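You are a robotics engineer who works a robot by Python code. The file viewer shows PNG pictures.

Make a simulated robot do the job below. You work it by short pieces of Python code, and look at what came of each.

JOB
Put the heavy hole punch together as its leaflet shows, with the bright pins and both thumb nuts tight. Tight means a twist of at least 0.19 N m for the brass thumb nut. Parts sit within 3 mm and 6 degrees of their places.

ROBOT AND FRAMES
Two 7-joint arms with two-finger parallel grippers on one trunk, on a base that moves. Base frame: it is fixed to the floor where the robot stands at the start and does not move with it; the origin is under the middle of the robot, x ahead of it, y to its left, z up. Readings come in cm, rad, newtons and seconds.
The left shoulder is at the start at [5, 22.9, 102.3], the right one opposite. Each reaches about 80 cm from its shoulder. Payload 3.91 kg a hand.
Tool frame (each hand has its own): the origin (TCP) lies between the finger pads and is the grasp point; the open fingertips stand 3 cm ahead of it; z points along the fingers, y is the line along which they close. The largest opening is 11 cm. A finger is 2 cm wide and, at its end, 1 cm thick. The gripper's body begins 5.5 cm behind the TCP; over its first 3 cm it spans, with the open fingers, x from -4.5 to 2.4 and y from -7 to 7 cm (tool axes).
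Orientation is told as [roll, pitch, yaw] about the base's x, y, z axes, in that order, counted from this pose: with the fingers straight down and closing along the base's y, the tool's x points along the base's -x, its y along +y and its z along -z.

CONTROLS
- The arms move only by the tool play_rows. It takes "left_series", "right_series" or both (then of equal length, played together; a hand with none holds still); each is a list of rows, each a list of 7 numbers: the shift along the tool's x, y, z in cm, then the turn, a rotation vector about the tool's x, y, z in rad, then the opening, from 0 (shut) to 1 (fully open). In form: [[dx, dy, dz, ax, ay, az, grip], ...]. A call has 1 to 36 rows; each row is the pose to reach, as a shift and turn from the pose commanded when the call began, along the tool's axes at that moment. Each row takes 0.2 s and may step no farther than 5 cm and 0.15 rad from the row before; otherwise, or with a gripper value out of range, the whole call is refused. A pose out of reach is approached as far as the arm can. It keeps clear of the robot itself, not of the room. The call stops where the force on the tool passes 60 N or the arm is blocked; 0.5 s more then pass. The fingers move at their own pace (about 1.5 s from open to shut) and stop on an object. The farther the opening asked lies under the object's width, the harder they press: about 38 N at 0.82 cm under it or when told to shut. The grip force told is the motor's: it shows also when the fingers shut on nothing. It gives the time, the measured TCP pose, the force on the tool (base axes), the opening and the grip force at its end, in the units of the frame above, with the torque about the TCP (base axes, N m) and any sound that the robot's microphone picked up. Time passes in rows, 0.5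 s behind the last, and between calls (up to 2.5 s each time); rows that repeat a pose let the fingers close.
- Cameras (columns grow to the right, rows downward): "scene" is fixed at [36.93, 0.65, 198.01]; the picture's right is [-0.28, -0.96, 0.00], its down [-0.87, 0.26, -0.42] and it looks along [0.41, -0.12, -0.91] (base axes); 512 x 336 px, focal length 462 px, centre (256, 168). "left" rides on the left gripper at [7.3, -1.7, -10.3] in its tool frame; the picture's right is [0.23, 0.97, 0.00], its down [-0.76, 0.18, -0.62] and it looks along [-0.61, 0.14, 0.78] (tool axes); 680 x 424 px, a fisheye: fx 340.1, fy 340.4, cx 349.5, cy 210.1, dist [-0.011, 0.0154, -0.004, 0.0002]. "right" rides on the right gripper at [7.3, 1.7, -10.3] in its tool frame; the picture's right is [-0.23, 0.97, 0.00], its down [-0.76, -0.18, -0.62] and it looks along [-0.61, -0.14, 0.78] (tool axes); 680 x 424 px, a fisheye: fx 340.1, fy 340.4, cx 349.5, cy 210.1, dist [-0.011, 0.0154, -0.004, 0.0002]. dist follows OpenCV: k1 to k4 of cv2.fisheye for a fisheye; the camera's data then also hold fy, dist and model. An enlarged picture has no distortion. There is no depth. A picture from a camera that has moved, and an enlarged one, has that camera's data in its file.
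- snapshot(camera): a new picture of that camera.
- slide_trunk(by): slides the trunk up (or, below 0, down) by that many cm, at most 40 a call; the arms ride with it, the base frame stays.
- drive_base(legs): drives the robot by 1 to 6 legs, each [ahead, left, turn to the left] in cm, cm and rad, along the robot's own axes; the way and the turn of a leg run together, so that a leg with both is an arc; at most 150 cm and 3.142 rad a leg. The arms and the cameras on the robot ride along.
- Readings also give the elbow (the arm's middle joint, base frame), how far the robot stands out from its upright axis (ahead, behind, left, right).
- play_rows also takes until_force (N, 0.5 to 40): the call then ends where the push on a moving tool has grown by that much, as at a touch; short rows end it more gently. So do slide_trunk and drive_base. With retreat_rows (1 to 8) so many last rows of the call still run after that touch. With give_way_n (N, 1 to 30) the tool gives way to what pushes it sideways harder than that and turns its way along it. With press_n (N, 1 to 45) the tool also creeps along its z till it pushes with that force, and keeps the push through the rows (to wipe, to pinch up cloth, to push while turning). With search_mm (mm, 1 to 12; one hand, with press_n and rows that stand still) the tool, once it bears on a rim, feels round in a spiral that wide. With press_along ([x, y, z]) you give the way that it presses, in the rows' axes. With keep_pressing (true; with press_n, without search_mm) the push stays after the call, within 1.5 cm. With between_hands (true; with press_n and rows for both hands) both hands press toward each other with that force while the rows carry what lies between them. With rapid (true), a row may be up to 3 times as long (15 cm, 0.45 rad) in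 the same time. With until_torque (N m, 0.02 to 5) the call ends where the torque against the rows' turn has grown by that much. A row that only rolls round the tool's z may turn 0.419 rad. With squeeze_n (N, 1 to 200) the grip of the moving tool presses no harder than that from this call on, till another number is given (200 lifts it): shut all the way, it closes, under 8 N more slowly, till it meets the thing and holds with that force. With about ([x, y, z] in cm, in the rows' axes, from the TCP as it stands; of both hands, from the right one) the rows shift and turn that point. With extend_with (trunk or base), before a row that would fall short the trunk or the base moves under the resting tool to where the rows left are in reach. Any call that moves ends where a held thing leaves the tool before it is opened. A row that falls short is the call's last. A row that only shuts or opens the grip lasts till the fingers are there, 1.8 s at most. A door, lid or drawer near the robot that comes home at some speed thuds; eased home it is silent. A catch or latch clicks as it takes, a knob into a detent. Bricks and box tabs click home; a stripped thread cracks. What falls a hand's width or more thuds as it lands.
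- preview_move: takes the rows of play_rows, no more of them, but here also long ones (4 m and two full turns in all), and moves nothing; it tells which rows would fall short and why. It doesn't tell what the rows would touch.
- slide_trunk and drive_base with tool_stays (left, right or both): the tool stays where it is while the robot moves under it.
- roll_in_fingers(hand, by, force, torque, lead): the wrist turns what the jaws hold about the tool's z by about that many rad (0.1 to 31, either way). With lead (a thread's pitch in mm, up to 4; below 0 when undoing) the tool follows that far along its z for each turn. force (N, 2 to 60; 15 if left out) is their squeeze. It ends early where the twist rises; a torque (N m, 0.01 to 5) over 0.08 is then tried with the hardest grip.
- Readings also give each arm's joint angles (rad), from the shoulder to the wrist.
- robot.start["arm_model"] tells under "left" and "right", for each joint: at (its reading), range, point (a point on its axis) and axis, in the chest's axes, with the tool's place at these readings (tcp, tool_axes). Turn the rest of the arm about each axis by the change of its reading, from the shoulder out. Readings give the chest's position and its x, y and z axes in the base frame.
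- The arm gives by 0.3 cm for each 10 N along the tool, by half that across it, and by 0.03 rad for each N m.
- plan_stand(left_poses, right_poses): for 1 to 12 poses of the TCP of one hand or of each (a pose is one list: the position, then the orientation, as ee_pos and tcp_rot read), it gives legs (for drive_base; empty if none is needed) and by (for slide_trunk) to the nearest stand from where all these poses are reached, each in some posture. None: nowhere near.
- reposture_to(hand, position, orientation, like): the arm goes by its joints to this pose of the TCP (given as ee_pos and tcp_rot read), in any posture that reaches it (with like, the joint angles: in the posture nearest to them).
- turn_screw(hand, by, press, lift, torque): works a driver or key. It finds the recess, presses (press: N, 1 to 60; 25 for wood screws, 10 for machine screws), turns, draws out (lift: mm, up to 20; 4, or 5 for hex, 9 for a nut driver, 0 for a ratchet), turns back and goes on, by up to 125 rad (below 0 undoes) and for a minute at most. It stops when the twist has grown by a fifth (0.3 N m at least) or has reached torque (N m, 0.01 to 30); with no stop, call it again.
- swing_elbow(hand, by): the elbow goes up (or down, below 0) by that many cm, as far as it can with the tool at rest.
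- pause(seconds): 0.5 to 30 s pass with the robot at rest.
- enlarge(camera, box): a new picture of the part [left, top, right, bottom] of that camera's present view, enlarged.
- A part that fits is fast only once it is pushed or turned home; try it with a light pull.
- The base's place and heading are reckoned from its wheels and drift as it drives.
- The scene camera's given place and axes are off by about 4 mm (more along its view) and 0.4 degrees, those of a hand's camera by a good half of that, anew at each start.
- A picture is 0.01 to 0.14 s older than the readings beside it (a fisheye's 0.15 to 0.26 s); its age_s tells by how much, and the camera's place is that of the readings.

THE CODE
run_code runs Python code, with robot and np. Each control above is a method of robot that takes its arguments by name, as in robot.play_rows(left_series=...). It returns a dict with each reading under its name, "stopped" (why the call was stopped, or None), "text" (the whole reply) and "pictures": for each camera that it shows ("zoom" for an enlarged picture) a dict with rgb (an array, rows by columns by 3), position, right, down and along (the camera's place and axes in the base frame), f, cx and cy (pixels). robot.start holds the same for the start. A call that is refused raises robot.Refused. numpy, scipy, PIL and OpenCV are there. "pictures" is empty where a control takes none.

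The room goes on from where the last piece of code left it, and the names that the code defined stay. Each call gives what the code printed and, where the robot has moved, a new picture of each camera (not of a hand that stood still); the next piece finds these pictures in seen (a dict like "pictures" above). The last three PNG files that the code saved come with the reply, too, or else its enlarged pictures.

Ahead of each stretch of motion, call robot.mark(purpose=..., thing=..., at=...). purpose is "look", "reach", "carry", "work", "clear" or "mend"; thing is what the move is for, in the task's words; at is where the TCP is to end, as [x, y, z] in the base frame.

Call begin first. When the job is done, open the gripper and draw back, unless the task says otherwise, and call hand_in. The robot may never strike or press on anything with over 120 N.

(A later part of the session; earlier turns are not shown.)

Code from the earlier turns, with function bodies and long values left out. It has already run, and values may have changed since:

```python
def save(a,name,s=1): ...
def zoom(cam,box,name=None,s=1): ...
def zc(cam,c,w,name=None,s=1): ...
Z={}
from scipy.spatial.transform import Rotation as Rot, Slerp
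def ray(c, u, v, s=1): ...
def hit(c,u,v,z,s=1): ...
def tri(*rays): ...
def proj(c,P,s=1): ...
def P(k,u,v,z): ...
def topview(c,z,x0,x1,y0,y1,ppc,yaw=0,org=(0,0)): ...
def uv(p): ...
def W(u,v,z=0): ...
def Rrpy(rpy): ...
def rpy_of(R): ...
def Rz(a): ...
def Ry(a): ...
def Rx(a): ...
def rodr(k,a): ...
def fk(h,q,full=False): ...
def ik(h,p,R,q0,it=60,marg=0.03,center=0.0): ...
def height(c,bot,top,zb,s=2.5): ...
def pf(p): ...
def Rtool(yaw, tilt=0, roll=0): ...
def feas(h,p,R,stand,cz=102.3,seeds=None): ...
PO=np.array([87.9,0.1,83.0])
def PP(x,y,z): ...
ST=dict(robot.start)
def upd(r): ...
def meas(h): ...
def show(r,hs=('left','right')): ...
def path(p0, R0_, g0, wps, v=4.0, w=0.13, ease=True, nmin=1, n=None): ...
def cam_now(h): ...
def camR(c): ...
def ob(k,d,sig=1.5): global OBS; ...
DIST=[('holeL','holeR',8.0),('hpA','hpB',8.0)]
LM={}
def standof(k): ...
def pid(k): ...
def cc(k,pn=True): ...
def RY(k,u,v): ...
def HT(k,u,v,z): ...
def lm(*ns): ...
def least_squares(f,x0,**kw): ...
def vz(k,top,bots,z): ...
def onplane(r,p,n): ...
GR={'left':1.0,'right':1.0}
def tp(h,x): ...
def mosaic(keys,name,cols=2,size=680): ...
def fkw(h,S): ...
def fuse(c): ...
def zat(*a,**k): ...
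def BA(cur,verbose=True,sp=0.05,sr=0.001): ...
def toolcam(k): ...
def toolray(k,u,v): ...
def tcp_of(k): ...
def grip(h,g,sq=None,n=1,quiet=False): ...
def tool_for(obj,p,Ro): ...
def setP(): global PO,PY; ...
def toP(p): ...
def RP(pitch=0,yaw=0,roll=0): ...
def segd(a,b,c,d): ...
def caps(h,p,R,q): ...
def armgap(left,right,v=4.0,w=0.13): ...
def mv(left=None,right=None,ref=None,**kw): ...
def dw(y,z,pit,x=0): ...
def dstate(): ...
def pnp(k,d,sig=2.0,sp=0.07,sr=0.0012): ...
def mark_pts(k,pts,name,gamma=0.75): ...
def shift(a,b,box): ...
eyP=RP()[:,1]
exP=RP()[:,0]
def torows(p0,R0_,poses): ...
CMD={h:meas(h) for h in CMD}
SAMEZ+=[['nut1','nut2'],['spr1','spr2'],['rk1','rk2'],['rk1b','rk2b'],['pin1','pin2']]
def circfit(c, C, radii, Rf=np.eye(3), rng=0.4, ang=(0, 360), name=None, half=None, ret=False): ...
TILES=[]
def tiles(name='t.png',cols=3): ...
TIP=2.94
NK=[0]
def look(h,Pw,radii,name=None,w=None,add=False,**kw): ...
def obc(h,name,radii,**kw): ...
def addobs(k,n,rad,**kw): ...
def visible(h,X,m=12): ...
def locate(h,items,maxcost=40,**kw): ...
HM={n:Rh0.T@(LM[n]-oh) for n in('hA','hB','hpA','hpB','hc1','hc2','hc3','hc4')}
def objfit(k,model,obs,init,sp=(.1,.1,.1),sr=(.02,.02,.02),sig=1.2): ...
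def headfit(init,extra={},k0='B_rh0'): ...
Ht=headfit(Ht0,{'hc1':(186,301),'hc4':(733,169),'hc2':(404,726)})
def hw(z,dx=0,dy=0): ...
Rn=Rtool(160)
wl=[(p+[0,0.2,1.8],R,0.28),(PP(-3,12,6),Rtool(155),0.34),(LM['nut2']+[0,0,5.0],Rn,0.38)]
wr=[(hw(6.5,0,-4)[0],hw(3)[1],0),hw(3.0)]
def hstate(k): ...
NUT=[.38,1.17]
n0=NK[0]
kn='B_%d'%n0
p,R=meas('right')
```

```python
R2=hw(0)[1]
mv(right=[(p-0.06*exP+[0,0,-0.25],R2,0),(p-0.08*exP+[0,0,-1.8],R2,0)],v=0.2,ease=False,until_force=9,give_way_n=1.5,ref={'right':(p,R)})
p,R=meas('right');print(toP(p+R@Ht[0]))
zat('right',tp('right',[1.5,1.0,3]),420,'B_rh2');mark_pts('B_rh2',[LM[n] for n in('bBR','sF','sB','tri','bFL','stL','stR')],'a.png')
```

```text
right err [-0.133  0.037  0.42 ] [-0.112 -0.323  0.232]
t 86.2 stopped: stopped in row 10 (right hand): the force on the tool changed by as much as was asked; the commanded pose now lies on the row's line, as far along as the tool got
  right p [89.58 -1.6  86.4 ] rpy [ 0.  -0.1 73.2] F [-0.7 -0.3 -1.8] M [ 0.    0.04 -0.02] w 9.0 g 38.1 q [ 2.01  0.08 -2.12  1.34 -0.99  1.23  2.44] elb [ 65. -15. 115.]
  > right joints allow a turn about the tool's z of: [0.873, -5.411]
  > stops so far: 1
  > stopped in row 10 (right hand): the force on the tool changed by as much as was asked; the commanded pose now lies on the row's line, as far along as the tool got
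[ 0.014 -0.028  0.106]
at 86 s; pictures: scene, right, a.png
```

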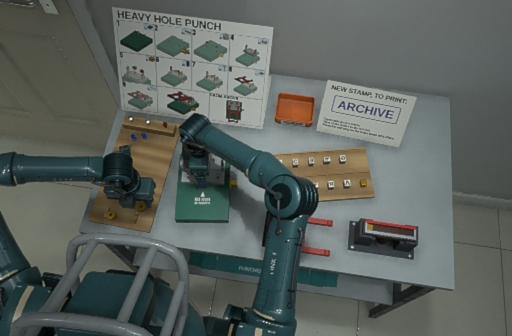

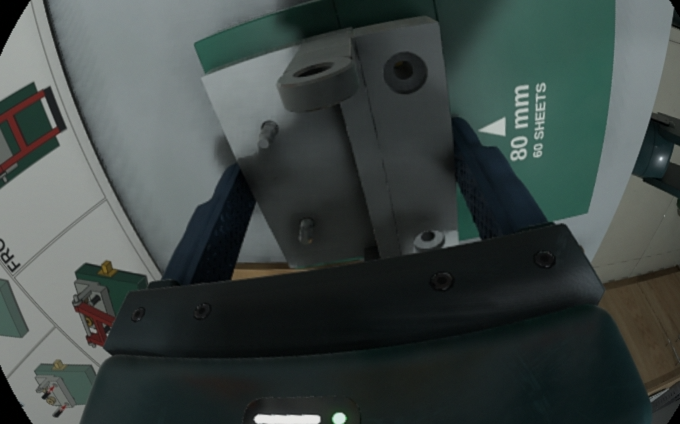

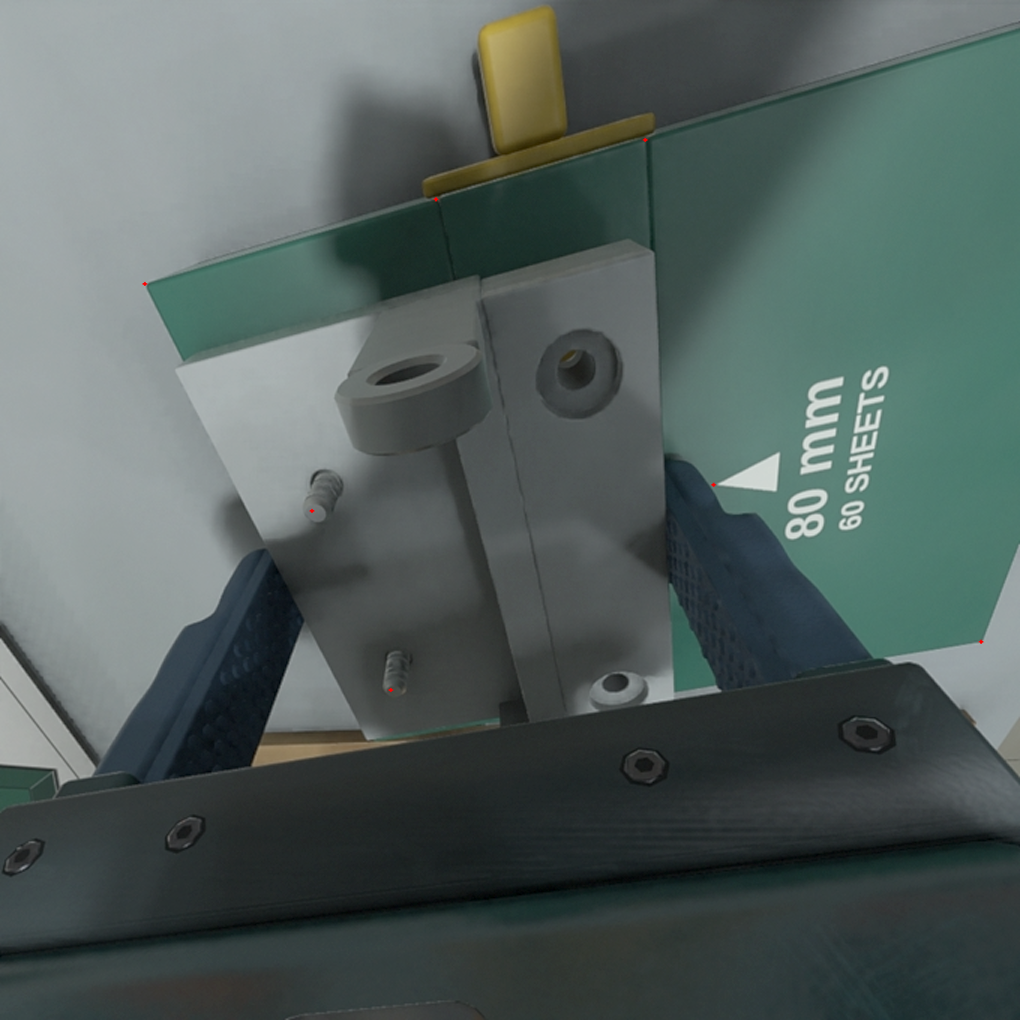

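```python
ob('B_rh2',{'bBR':(146,285),'sB':(439,199),'sF':(647,137),'tri':(715,484),'triR':(781,451),'triL':(777,492),'bFL':(982,642),'stR':(316.5,514),'stL':(393.5,690.5)},1.0)
robot.mark(purpose="clear",thing="punch head",at=(p+[0,0,8]).tolist())
grip('right',1)
zat('right',LM['stR']-[0,0,0.7],55,'B_thr');mosaic(['B_thr'],'a.png',1,680)
zat('right',tp('right',[1.5,1.0,3]),420,'B_rh3');mark_pts('B_rh3',[LM[n] for n in('bBR','sF','sB','tri','bFL','stL','stR')],'b.png')
```

```text
t 86.7 stopped: None
  right p [89.6  -1.61 86.42] rpy [ 0.  -0.2 73.2] F [ 0.3  0.  -0.2] M [ 0.    0.   -0.01] w 10.95 g 0.0 q [ 2.01  0.08 -2.12  1.34 -0.99  1.23  2.44] elb [ 64. -16. 114.]
  > right joints allow a turn about the tool's z of: [0.873, -5.411]
  > stops so far: 1
at 87 s; pictures: scene, right, a.png, b.png
```

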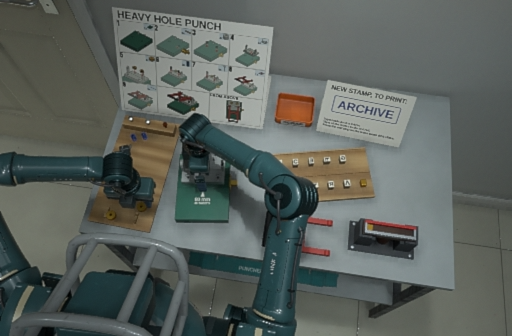

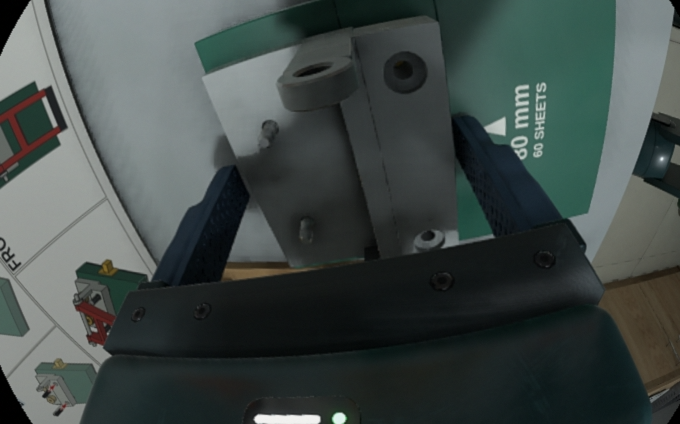

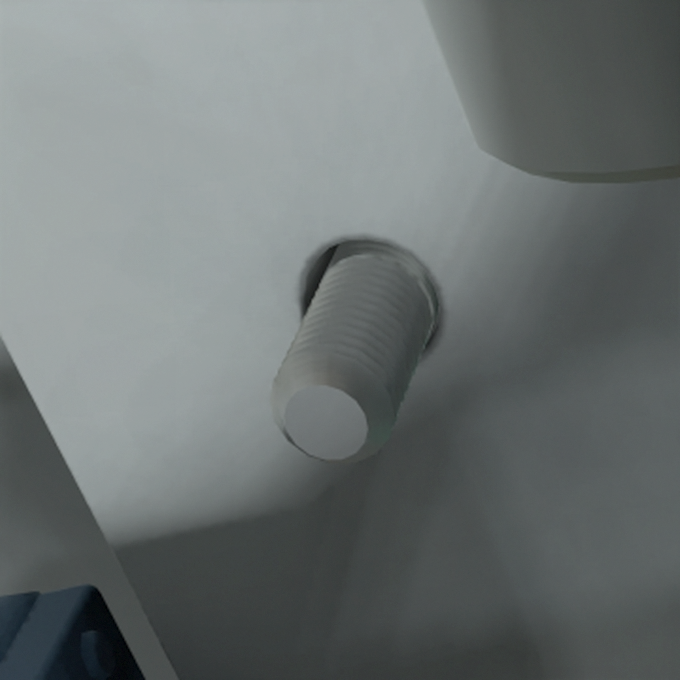

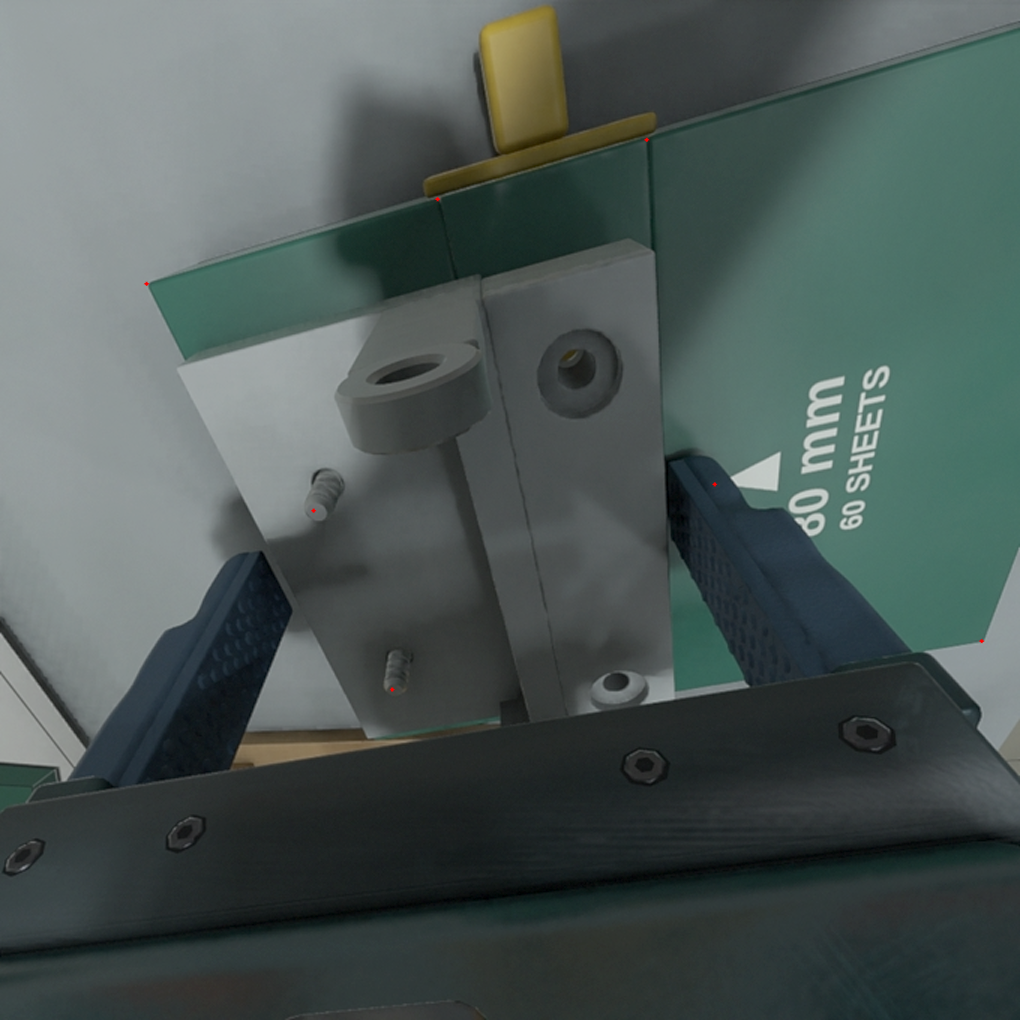

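```python
ob('B_rh2',{'pR':(579.5,373.5),'pL':(618.5,691.5),'HcR':(177,368),'HfR':(654,252)},1.0)
BA('B',sp=0.09,verbose=False);setP();lm('nut2','stL','stR')
p,R=tcp_of('B_rh2');CMD['right']=(p-[0,0,0.05],R)
wr=[(p+[0,0,4.5],R,1),(PP(2,-6,11),Rtool(72,-3),1),(PP(-4,-21,9.5),Rtool(65,-30),1)]
G=LM['nut2']+[0,0,TIP-0.9]
wl=[(G+[0,0,1.2],Rn,0.36),(G,Rn,0.36)]
armgap(wl,wr,v=2.6)
if 'every row' in mv(left=wl,right=wr,pre=True):
    robot.mark(purpose="reach",thing="first thumb nut",at=G.tolist())
    mv(left=wl,right=wr,v=2.6,ref={'left':tcp_of(kn)})
    p,R=locate('left',[('nut2',NUT),('nut1',NUT),('holeL',[.33,.71])],keep=True);print(R.T@(LM['nut2']-p));tiles()
    zat('right',PP(3,0,3),170,'B_ro1');mark_pts('B_ro1',[LM[n] for n in('bBR','sF','sB','tri','stL','stR')],'a.png')
```

```text
PO [86.625 -0.663 83.068] PY -16.776315050396434
  nut2 [84.32  16.885 82.374] ± [0.049 0.045 0.089]
  stL [92.747  0.22  85.533] ± [0.043 0.042 0.082]
  stR [91.259 -4.742 85.532] ± [0.044 0.043 0.082]
gap [ 5.  5.  6.  8. 10. 13. 15. 16. 18. 20. 22. 24. 24.] q {'left': array([ 1.93,  0.73, -1.93,  2.13, -1.4 ,  1.34,  1.43]), 'right': array([ 2.11,  0.99, -2.07,  1.73, -0.85,  1.2 ,  2.1 ])}
9 rows: every row is in reach
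left err [-0.03   0.055  0.026] [-0.054  0.019  0.256]
right err [ 0.036 -0.116  0.062] [-0.187  0.087 -0.084]
t 89.8 stopped: None
  left p [84.29 16.94 84.44] rpy [  0.1   0.  160.3] F [ 1.1 -0.6 -0.8] M [ 0.   -0.03  0.02] w 4.0 g 0.1 q [ 1.92  0.73 -1.92  2.13 -1.41  1.34  1.44] elb [ 89.  46. 110.]
  right p [ 76.77 -19.73  92.63] rpy [  0.  -29.8  64.9] F [ 0.   0.9 -0.8] M [ 0.01 -0.02  0.03] w 10.95 g 0.0 q [ 2.11  0.99 -2.07  1.72 -0.84  1.21  2.09] elb [ 43. -32. 111.]
  > left joints allow a turn about the tool's z of: [4.363, -1.571]
  > right joints allow a turn about the tool's z of: [1.047, -5.236]
  > stops so far: 1
locate 3 tcp-meas [ 0.057 -0.048  0.075] cost 23.5
[-0.026  0.009  2.141]
at 90 s; pictures: scene, right, left, t.png, a.png
```

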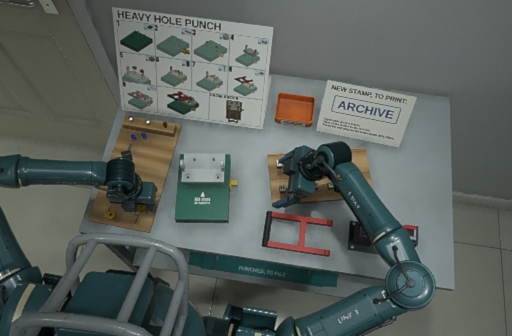

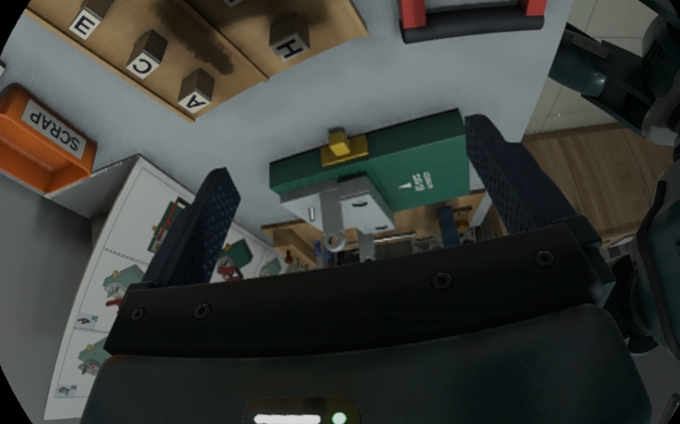

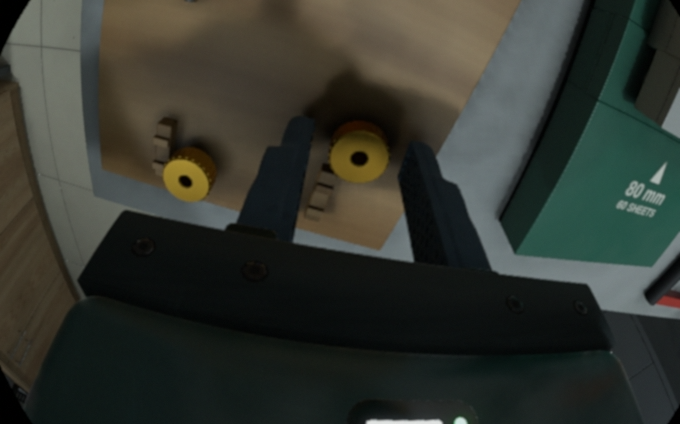

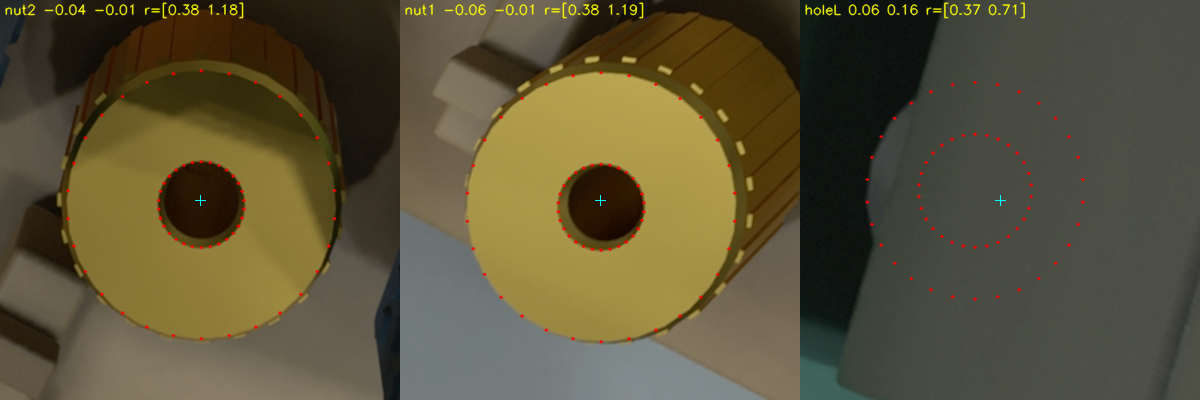

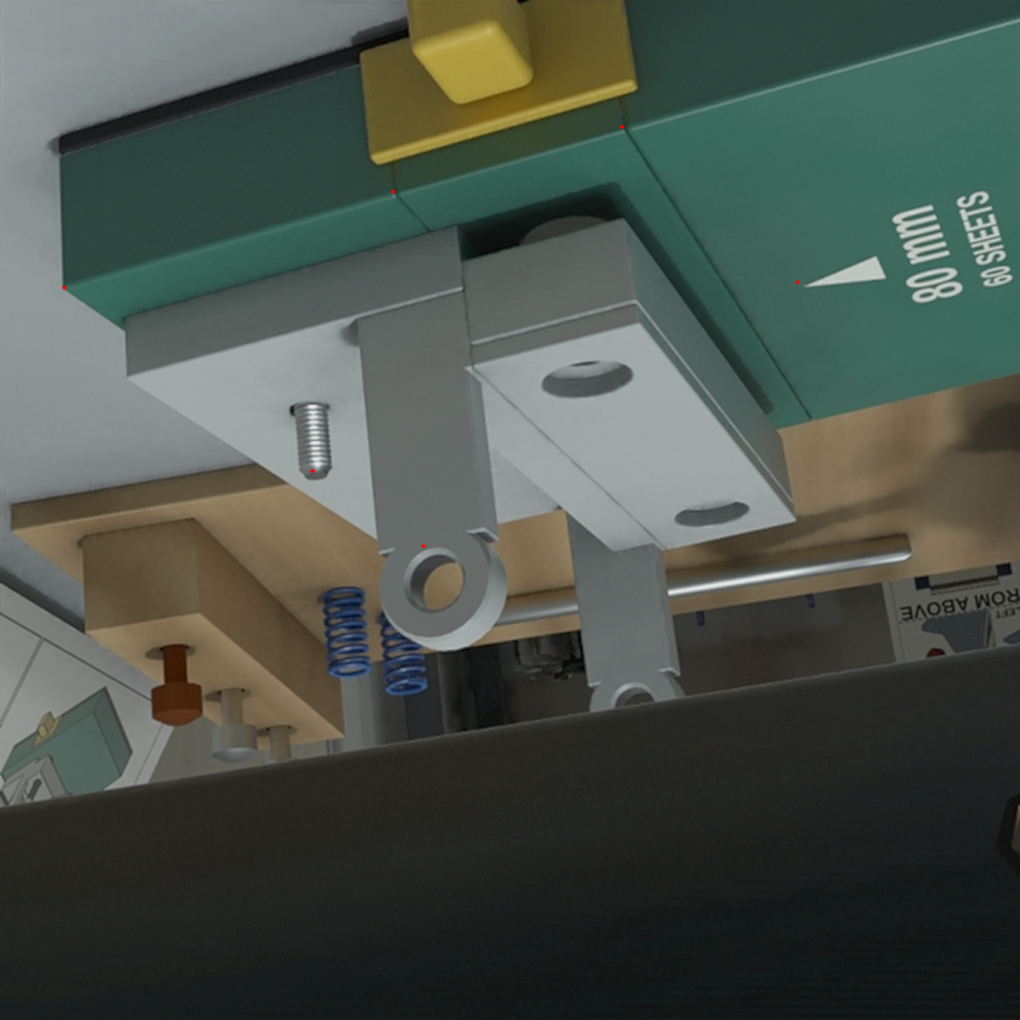

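```python
ob('B_ro1',{'bBR':(66,288),'sB':(396,195),'sF':(625,129),'tri':(802,286,2.5),'triL':(886,278),'triR':(876,256),'stR':(316,474),'pR':(587,378.5),'pL':(712,513),'HcR':(128,376),'HfR':(640,322),'HfL':(796,520),'eyeRo':(434,580),'spr2':(349,670),'spr1':(406,687),'rk2':(199,615),'sFl':(811,420)},1.5)
ob('B_rh2',{'eyeRo':(405,370)},1.5)
SAMEZ.append(['pR','pL','HfR','HfL']);DIST.append(('pR','pL',8.0))
n0=NK[0];addobs('B_%d'%(n0-2),'nut2',NUT);addobs('B_%d'%(n0-1),'nut1',NUT)
BA('B',sp=0.09);setP()
for n in('pR','pL','HcR','eyeRo','stL','stR'): print(n,toP(LM[n]))
lm('nut2','spr1','spr2','rk1b')
grip('left',0,20)
p,R=locate('left',[('nut1',NUT)]);p0_,R0_=tcp_of('B_%d'%(n0-1));p[2]=p0_[2]
d1,k=look('left',np.r_[(p+2.1*R[:,2])[:2],LM['nut2'][2]],NUT,'held');nT=R.T@(d1-p);print('nut top in tool',nT)
NH=1.47
tgt=LM['stL']+[0,0,NH]-Rn@nT
assert 2.2<ST['left_width']<2.7
robot.mark(purpose="carry",thing="first thumb nut",at=tgt.tolist())
mv(left=[(p+[0,0,2.2],Rn,0),(PP(3.0,13.5,7.2),Rn,0),(PP(5.9,8.5,7.8),Rn,0),(tgt+0.6*eyP+[0,0,1.5],Rn,0),(tgt+[0,0,0.5],Rn,0)],v=2.6,ref={'left':(p,R)})
HF=[('pR',[.76]),('stR',[.2])]
p,R=locate('left',HF,keep=True)
d1,k=look('left',p+R@nT,NUT,'held');print('nut bottom - stud',d1+NH*R[:,2]-LM['stL']);tiles(cols=4)
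zat('left',tp('left',[1,0.5,3]),330,'B_n1');mark_pts('B_n1',[LM[n] for n in('bBR','bBL','sB','sBl','HcR','stL','stR','pR','pL')],'a.png')
```

```text
left [-0.317  0.224  0.518] [-0.099 -0.234  0.044] sd [0.02 0.04 0.06] [0.08 0.06 0.06]
right [ 0.161 -0.025 -0.116] [0.036 0.066 0.084] sd [0.03 0.05 0.06] [0.08 0.08 0.07]
scene [-0.14  -0.017  0.312] [-0.532  0.368 -0.322] sd [0.21 0.24 0.13] [0.11 0.12 0.2 ]
stands {'B': array([0., 0., 0.]), '0': array([0.922, 0.427, 0.003]), 'A': array([0.797, 0.889, 0.   ])} pad [0.974 0.079 2.917] cost 134.0 dof 337 2
PO [86.609 -0.668 83.047] PY -16.77325090989877
pR [ 0.021 -4.066  2.556]
pL [-0.027  3.931  2.55 ]
HcR [ 7.589 -5.55   1.132]
eyeRo [ 2.453 -5.607  5.903]
stL [5.609 2.613 2.469]
stR [ 5.616 -2.568  2.466]
  nut2 [84.307 16.888 82.352] ± [0.044 0.04  0.078]
  spr1 [105.448  15.193  83.173] ± [0.051 0.051 0.084]
  spr2 [105.067  12.208  83.171] ± [0.05  0.05  0.084]
  rk1b [109.91   17.426  80.892] ± [0.057 0.056 0.097]
t 90.8 stopped: None
  left p [84.31 16.79 84.25] rpy [  0.1   0.  160.3] F [ 0.8 -0.1  0.1] M [0. 0. 0.] w 2.42 g 17.7 q [ 1.92  0.73 -1.92  2.13 -1.41  1.34  1.44] elb [ 89.  46. 110.]
  > left joints allow a turn about the tool's z of: [4.363, -1.571]
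  > stops so far: 1
locate 1 tcp-meas [-0.002  0.054  0.112] cost 0.4
nut top in tool [-0.006 -0.007  2.103]
left err [-0.026  0.023 -0.069] [ 0.02   0.054 -0.317]
t 93.8 stopped: None
  left p [92.71  0.23 89.52] rpy [  0.   -0.1 159.7] F [0.3 0.8 0. ] M [0.03 0.03 0.02] w 2.42 g 18.0 q [ 1.86  0.21 -1.81  1.29 -1.25  1.48  1.12] elb [ 88.  30. 111.]
  > left joints allow a turn about the tool's z of: [4.014, -1.92]
  > stops so far: 1
locate 2 tcp-meas [-0.069  0.129  0.147] cost 9.0
nut bottom - stud [-0.155  0.154  0.578]
at 94 s; pictures: scene, left, t.png, a.png
```

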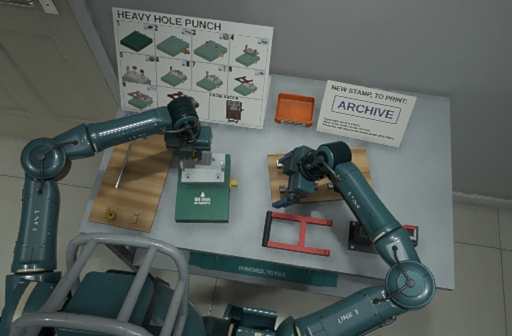

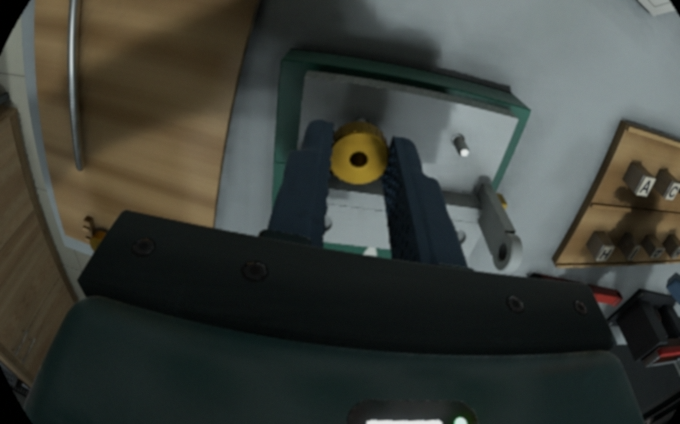

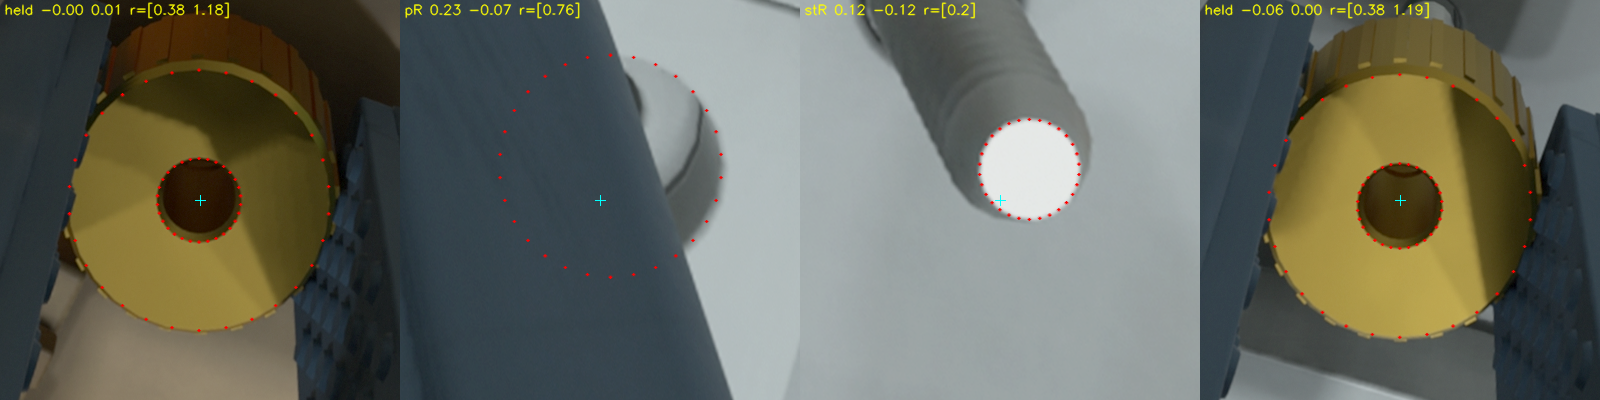

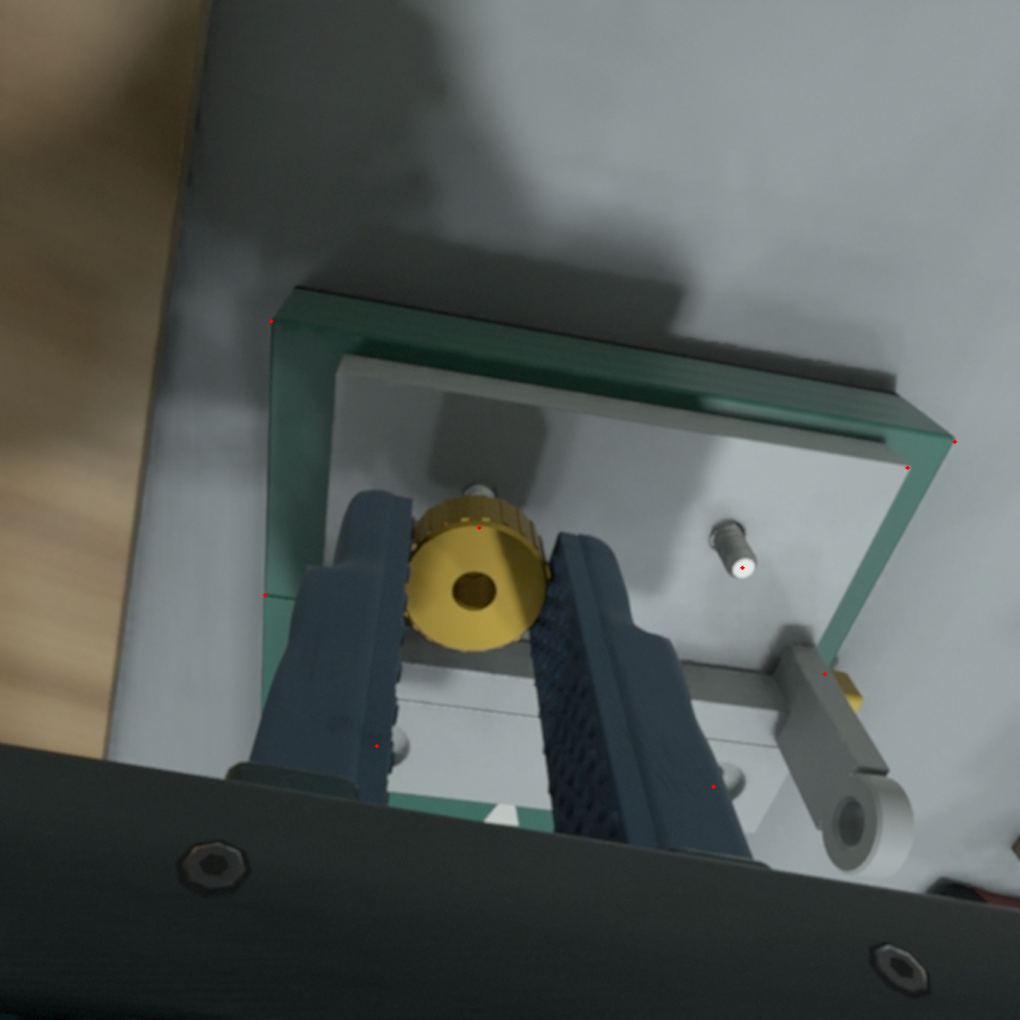

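```python
ob('B_n1',{'HcR':(909,467),'bBR':(955,439),'bBL':(272,322),'sBl':(265,595),'HcL':(336,376),'eyeRi':(851,826)},1.2)
addobs('B_%d'%(NK[0]-1),'stR',[.2])
kh='B_%d'%NK[0];uvh=proj(cc(kh),d1,Z[kh]['s'])[0]
BA('B',sp=0.09,verbose=False);setP()
for n in('pR','pL','HcR','eyeRo','stL','stR'): print(n,toP(LM[n]))
nT=onplane(toolray(kh,*uvh),np.array([0,0,2.06]),np.array([0,0,1.]));print(nT)
p,R=tcp_of('B_n1');print('nut bottom - stud',p+R@(nT+[0,0,NH])-LM['stL'])
tgt=LM['stL']+[0,0,NH]-Rn@nT
mv(left=[(tgt+[0,0,0.2],Rn,0),(tgt-[0,0,1.2],Rn,0)],v=0.16,ease=False,until_force=3,ref={'left':(p,R)})
p,R=locate('left',[('stR',[.2])]);print('nut bottom - stud',p+R@(nT+[0,0,NH])-LM['stL'])
zat('left',tp('left',[1,0.5,3]),330,'B_n2');mark_pts('B_n2',[LM[n] for n in('bBR','bBL','sBl','HcR','stR')],'a.png')
```

```text
PO [86.616 -0.683 83.041] PY -16.75587300740527
pR [ 0.022 -4.064  2.556]
pL [-0.025  3.933  2.551]
HcR [ 7.594 -5.552  1.135]
eyeRo [ 2.454 -5.606  5.906]
stL [5.609 2.609 2.475]
stR [ 5.613 -2.573  2.475]
[-0.038  0.005  2.06 ]
nut bottom - stud [-0.145  0.157  0.584]
left err [-0.086 -0.099  1.034] [0.039 0.108 0.142]
t 95.5 stopped: stopped in row 6 (left hand): the force on the tool changed by as much as was asked; the commanded pose now lies on the row's line, as far along as the tool got
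  left p [92.69  0.09 88.88] rpy [  0.   -0.1 160.1] F [ 0.1  1.5 -0.6] M [ 0.01 -0.02  0.01] w 2.42 g 18.0 q [ 1.85  0.21 -1.82  1.28 -1.25  1.48  1.13] elb [ 88.  30. 110.]
  > left joints allow a turn about the tool's z of: [4.014, -1.92]
  > stops so far: 1
  > stopped in row 6 (left hand): the force on the tool changed by as much as was asked; the commanded pose now lies on the row's line, as far along as the tool got
locate 1 tcp-meas [ 0.073 -0.004  0.014] cost 0.2
nut bottom - stud [-0.02  -0.101 -0.153]
at 96 s; pictures: scene, left, a.png
```

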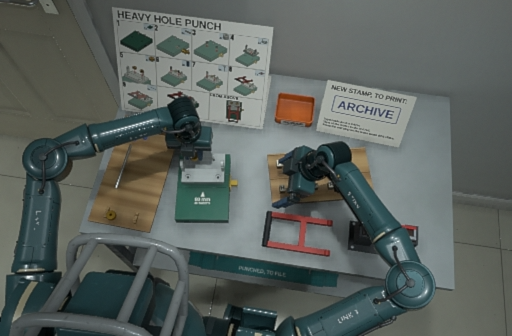

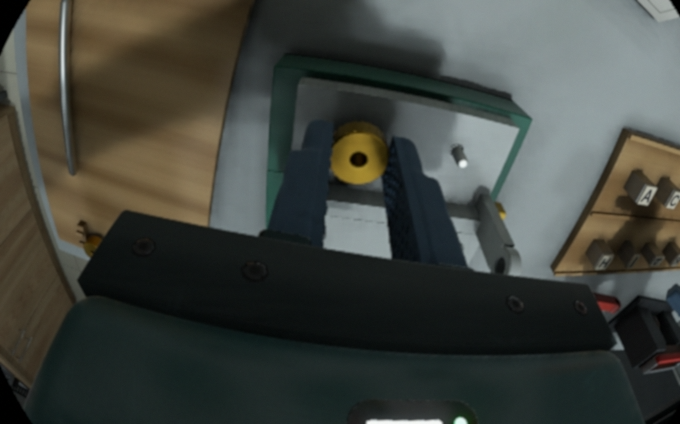

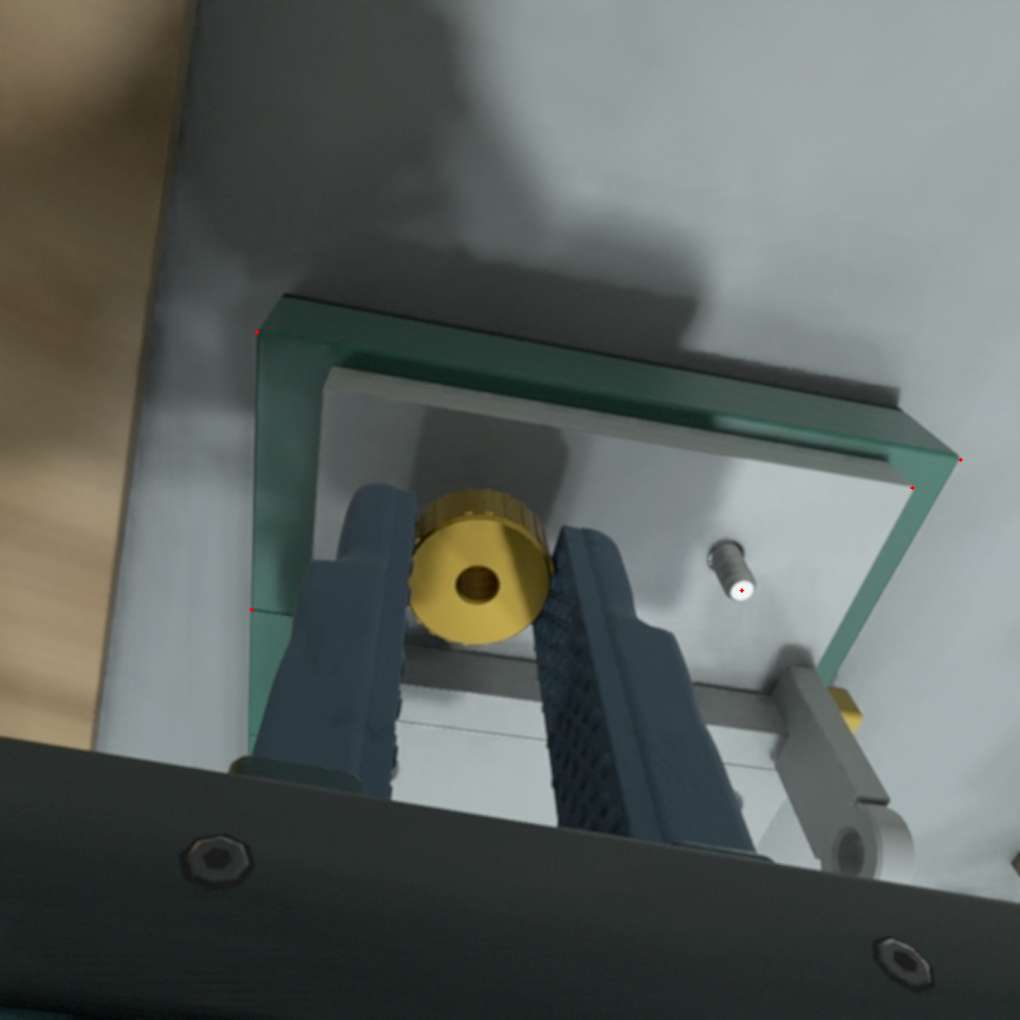

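```python
mv(left=[(p+[0.02,0.09,-0.05],R,0),(p+[0.02,0.09,-1.1],R,0)],v=0.13,ease=False,until_force=4.5,ref={'left':(p,R)})
p,R=locate('left',[('stR',[.2])]);print('nut bottom - stud',p+R@(nT+[0,0,NH])-LM['stL'])
zat('right',PP(5,2.6,3),70,'B_ro2');mosaic(['B_ro2'],'a.png',1,680)
```

```text
left err [0.007 0.014 0.316] [-0.06   0.013  0.115]
t 98.4 stopped: stopped in row 11 (left hand): the force on the tool changed by as much as was asked; the commanded pose now lies on the row's line, as far along as the tool got
  left p [92.79  0.19 88.11] rpy [  0.1  -0.1 160.3] F [ 0.3  0.5 -0.2] M [-0.01 -0.01  0.01] w 2.38 g 17.6 q [ 1.84  0.21 -1.82  1.29 -1.26  1.46  1.13] elb [ 88.  30. 110.]
  > left joints allow a turn about the tool's z of: [4.014, -1.92]
  > stops so far: 1
  > stopped in row 11 (left hand): the force on the tool changed by as much as was asked; the commanded pose now lies on the row's line, as far along as the tool got
locate 1 tcp-meas [-0.01  0.01  0.05] cost 0.4
nut bottom - stud [-0.005  0.01  -0.886]
at 98 s; pictures: scene, left, a.png
```

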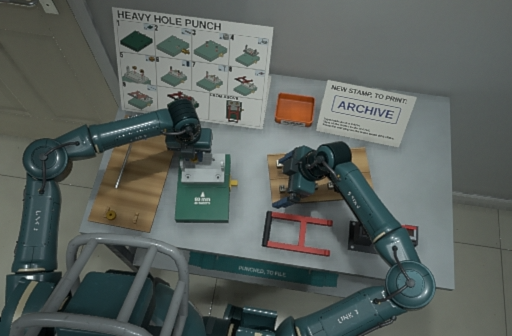

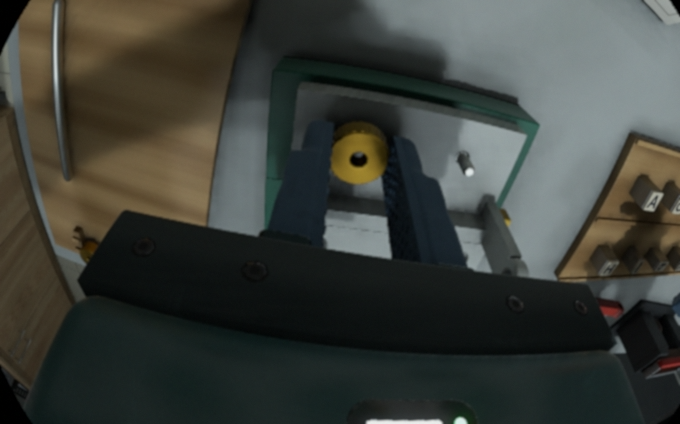

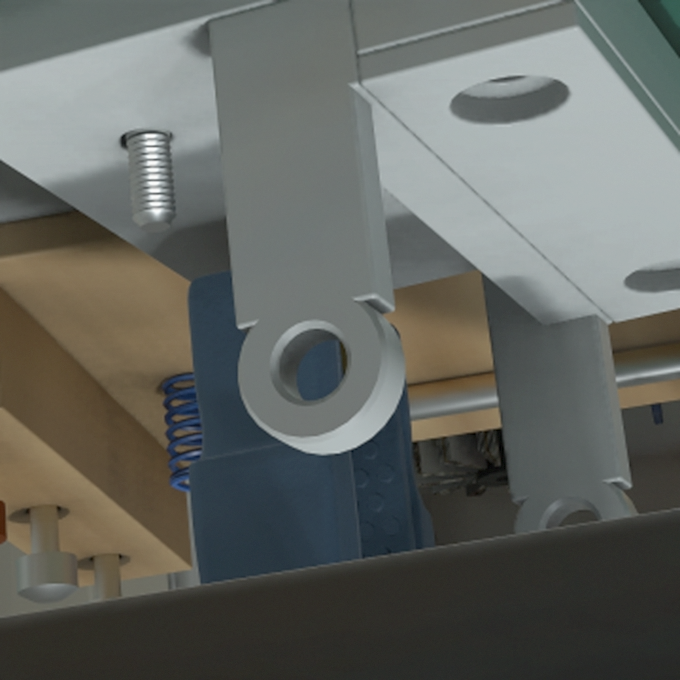

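```python
robot.mark(purpose="work",thing="first thumb nut",at=(p-[0,0,0.45]).tolist())
zat('left',p+R@nT,90,'B_k0')
r=upd(robot.roll_in_fingers(hand='left',by=1.5,force=15,torque=0.28,lead=1.0));show(r,('left',))
GR['left']=ST['left_width']/11;CMD['left']=meas('left')
```

```text
t 102.6 stopped: None
  left p [92.79  0.16 88.1 ] rpy [ 0.1 -0.2 74.3] F [-0.6  0.  -0.6] M [-0.04 -0.02 -0.01] w 3.79 g 0.0 q [ 1.72  0.23 -1.64  1.28 -1.42  1.58 -0.34] elb [ 89.  30. 107.]
  > stops so far: 1
  > fingers rolled: 1.501
  > strokes: 2
at 103 s; pictures: scene, left, 393_zoom.png
```

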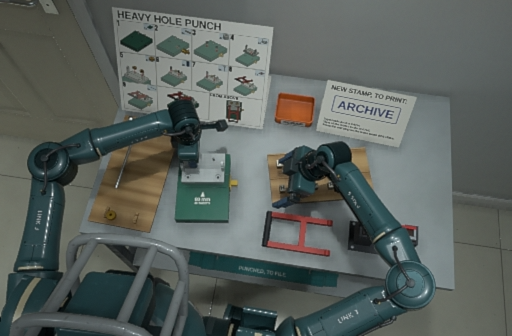

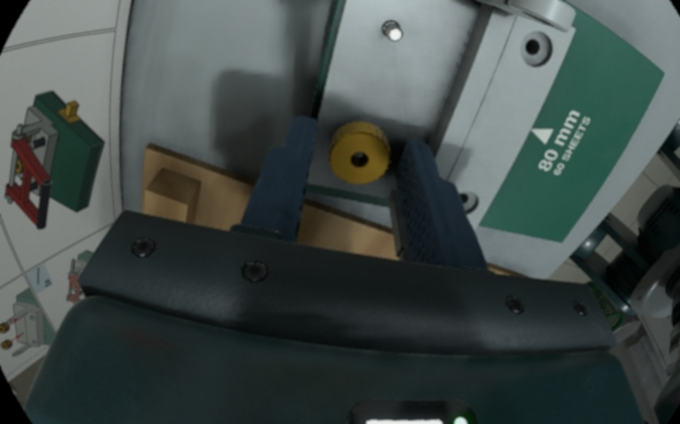

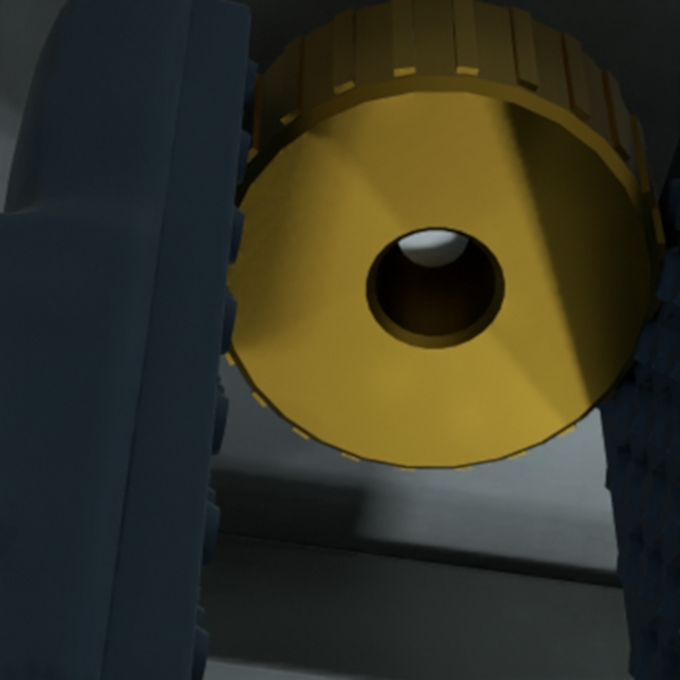

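```python
def nutz(st,marks):
    p,R=locate('left',marks);q,k=look('left',LM[st]+[0,0,NZ[0]],NUT,'nut',rng=0.25);c=cc(k);d=q-c['position'];d/=np.linalg.norm(d)
    x,e=tri((c['position'],d),(LM[st],np.array([0,0,1.])));NZ[0]=x[2]-LM[st][2];print('nut top over stud tip %.3f (side err %.2f)'%(NZ[0],2*e[0]),'stud in tool',R.T@(x-p));return p,R
NZ=[0.58]
def strokes(st,p,R,y_hi,y_lo,n,gs=0.2,go=0.285,lead=0.1,ut=0.15,last_open=True):
    z=LM[st][2]+NZ[0]+2.08;ps=[];y=np.degrees(rpy_of(R)[2]);y=y+360*round((y_lo-y)/360);dz=lead*(y_hi-y_lo)/360
    P_=lambda z:np.r_[LM[st][:2],z]
    if GR['left']>go+0.02: ps.append((P_(z),Rtool(y),go))
    for i in range(n):
        for a in np.linspace(y,y_hi,5)[1:]: ps.append((P_(z),Rtool(a),go))
        ps.append((P_(z),Rtool(y_hi),go));ps.append((P_(z),Rtool(y_hi),gs))
        for j,a in enumerate(np.linspace(y_hi,y_lo,5)[1:]): ps.append((P_(z-dz*(j+1)/4),Rtool(a),gs))
        z-=dz;y=y_lo;ps.append((P_(z),Rtool(y),gs))
        if last_open or i<n-1: ps.append((P_(z),Rtool(y),go))
    rows=torows(p,R,ps);r=upd(robot.play_rows(left_series=rows,until_torque=ut,squeeze_n=200));GR['left']=ST['left_width']/11;CMD['left']=meas('left');show(r,('left',));return r
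p,R=nutz('stL',HF)
try:
    r=strokes('stL',p,R,167,74,2)
    p,R=nutz('stL',HF)
except robot.Refused as e: print(e)
tiles()
```

```text
locate 2 tcp-meas [-0.017  0.004  0.087] cost 2.3
nut top over stud tip 0.660 (side err 0.01) stud in tool [-0.017  0.037  2.012]
t 109.2 stopped: None
  left p [92.79  0.26 88.06] rpy [-0.1  0.1 74.2] F [-0.6  0.5 -0.3] M [-0.01  0.02 -0.04] w 3.15 g 0.0 q [ 1.7   0.23 -1.62  1.29 -1.44  1.59 -0.34] elb [ 89.  30. 106.]
  > left joints allow a turn about the tool's z of: [2.618, -3.316]
  > stops so far: 1
locate 2 tcp-meas [-0.06  -0.079  0.094] cost 1.8
nut top over stud tip 0.622 (side err 0.00) stud in tool [-0.022 -0.002  2.016]
at 109 s; pictures: scene, left, t.png
```

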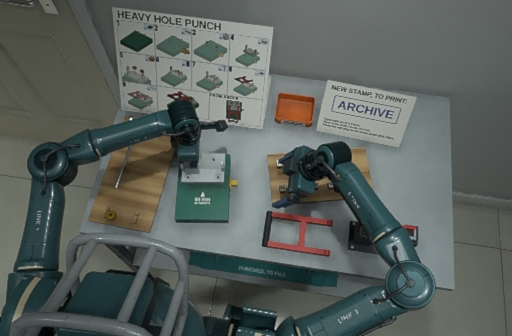

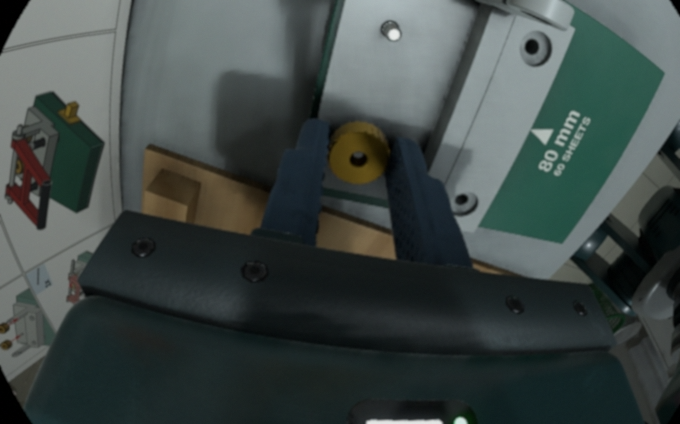

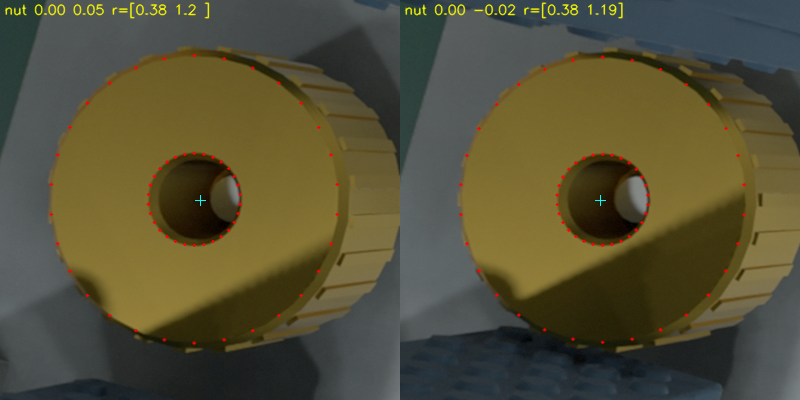

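```python
import io,contextlib
for i in range(7):
    with contextlib.redirect_stdout(io.StringIO()): r=strokes('stL',p,R,167,74,3)
    print(r['time_s'],r['stopped'],r['left_ft_force'],r['left_wrist_torque'],[l for l in r['text'].split('\n') if 'sound' in l or 'heard' in l])
    TILES.clear()
    if r['stopped']: show(r,('left',));break
    z0=NZ[0];p,R=nutz('stL',HF)
    if z0-NZ[0]<0.025 or NZ[0]<0.05: break
tiles()
```

```text
118.6 None [-0.2, 0.1, -0.4] [0.01, 0.02, 0.01] []
locate 2 tcp-meas [ 0.074 -0.028  0.021] cost 1.4
nut top over stud tip 0.532 (side err 0.01) stud in tool [0.006 0.134 2.063]
128.0 None [0.1, 0.5, 0.4] [-0.02, 0.0, 0.03] []
locate 2 tcp-meas [-0.079  0.052  0.075] cost 2.9
nut top over stud tip 0.452 (side err 0.00) stud in tool [ 0.013 -0.121  2.167]
138.2 None [-1.0, -0.8, 0.4] [0.02, 0.03, -0.01] []
locate 2 tcp-meas [-0.072 -0.021  0.168] cost 4.4
nut top over stud tip 0.350 (side err 0.01) stud in tool [-0.036 -0.008  2.132]
147.5 None [-0.1, 0.3, -0.2] [0.0, 0.0, -0.02] []
locate 2 tcp-meas [ 0.035 -0.071  0.089] cost 2.3
nut top over stud tip 0.285 (side err 0.00) stud in tool [-0.02  -0.007  2.068]
157.1 None [0.2, -0.2, -0.9] [-0.03, 0.01, 0.0] []
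locate 2 tcp-meas [-0.029 -0.084  0.135] cost 4.3
nut top over stud tip 0.254 (side err 0.00) stud in tool [ 0.005 -0.028  2.014]
166.4 None [0.9, -0.1, -1.0] [0.0, 0.02, 0.03] []
locate 2 tcp-meas [-0.011 -0.081  0.158] cost 4.6
nut top over stud tip 0.268 (side err 0.01) stud in tool [ 0.027 -0.     1.974]
at 166 s; pictures: scene, left, t.png
```

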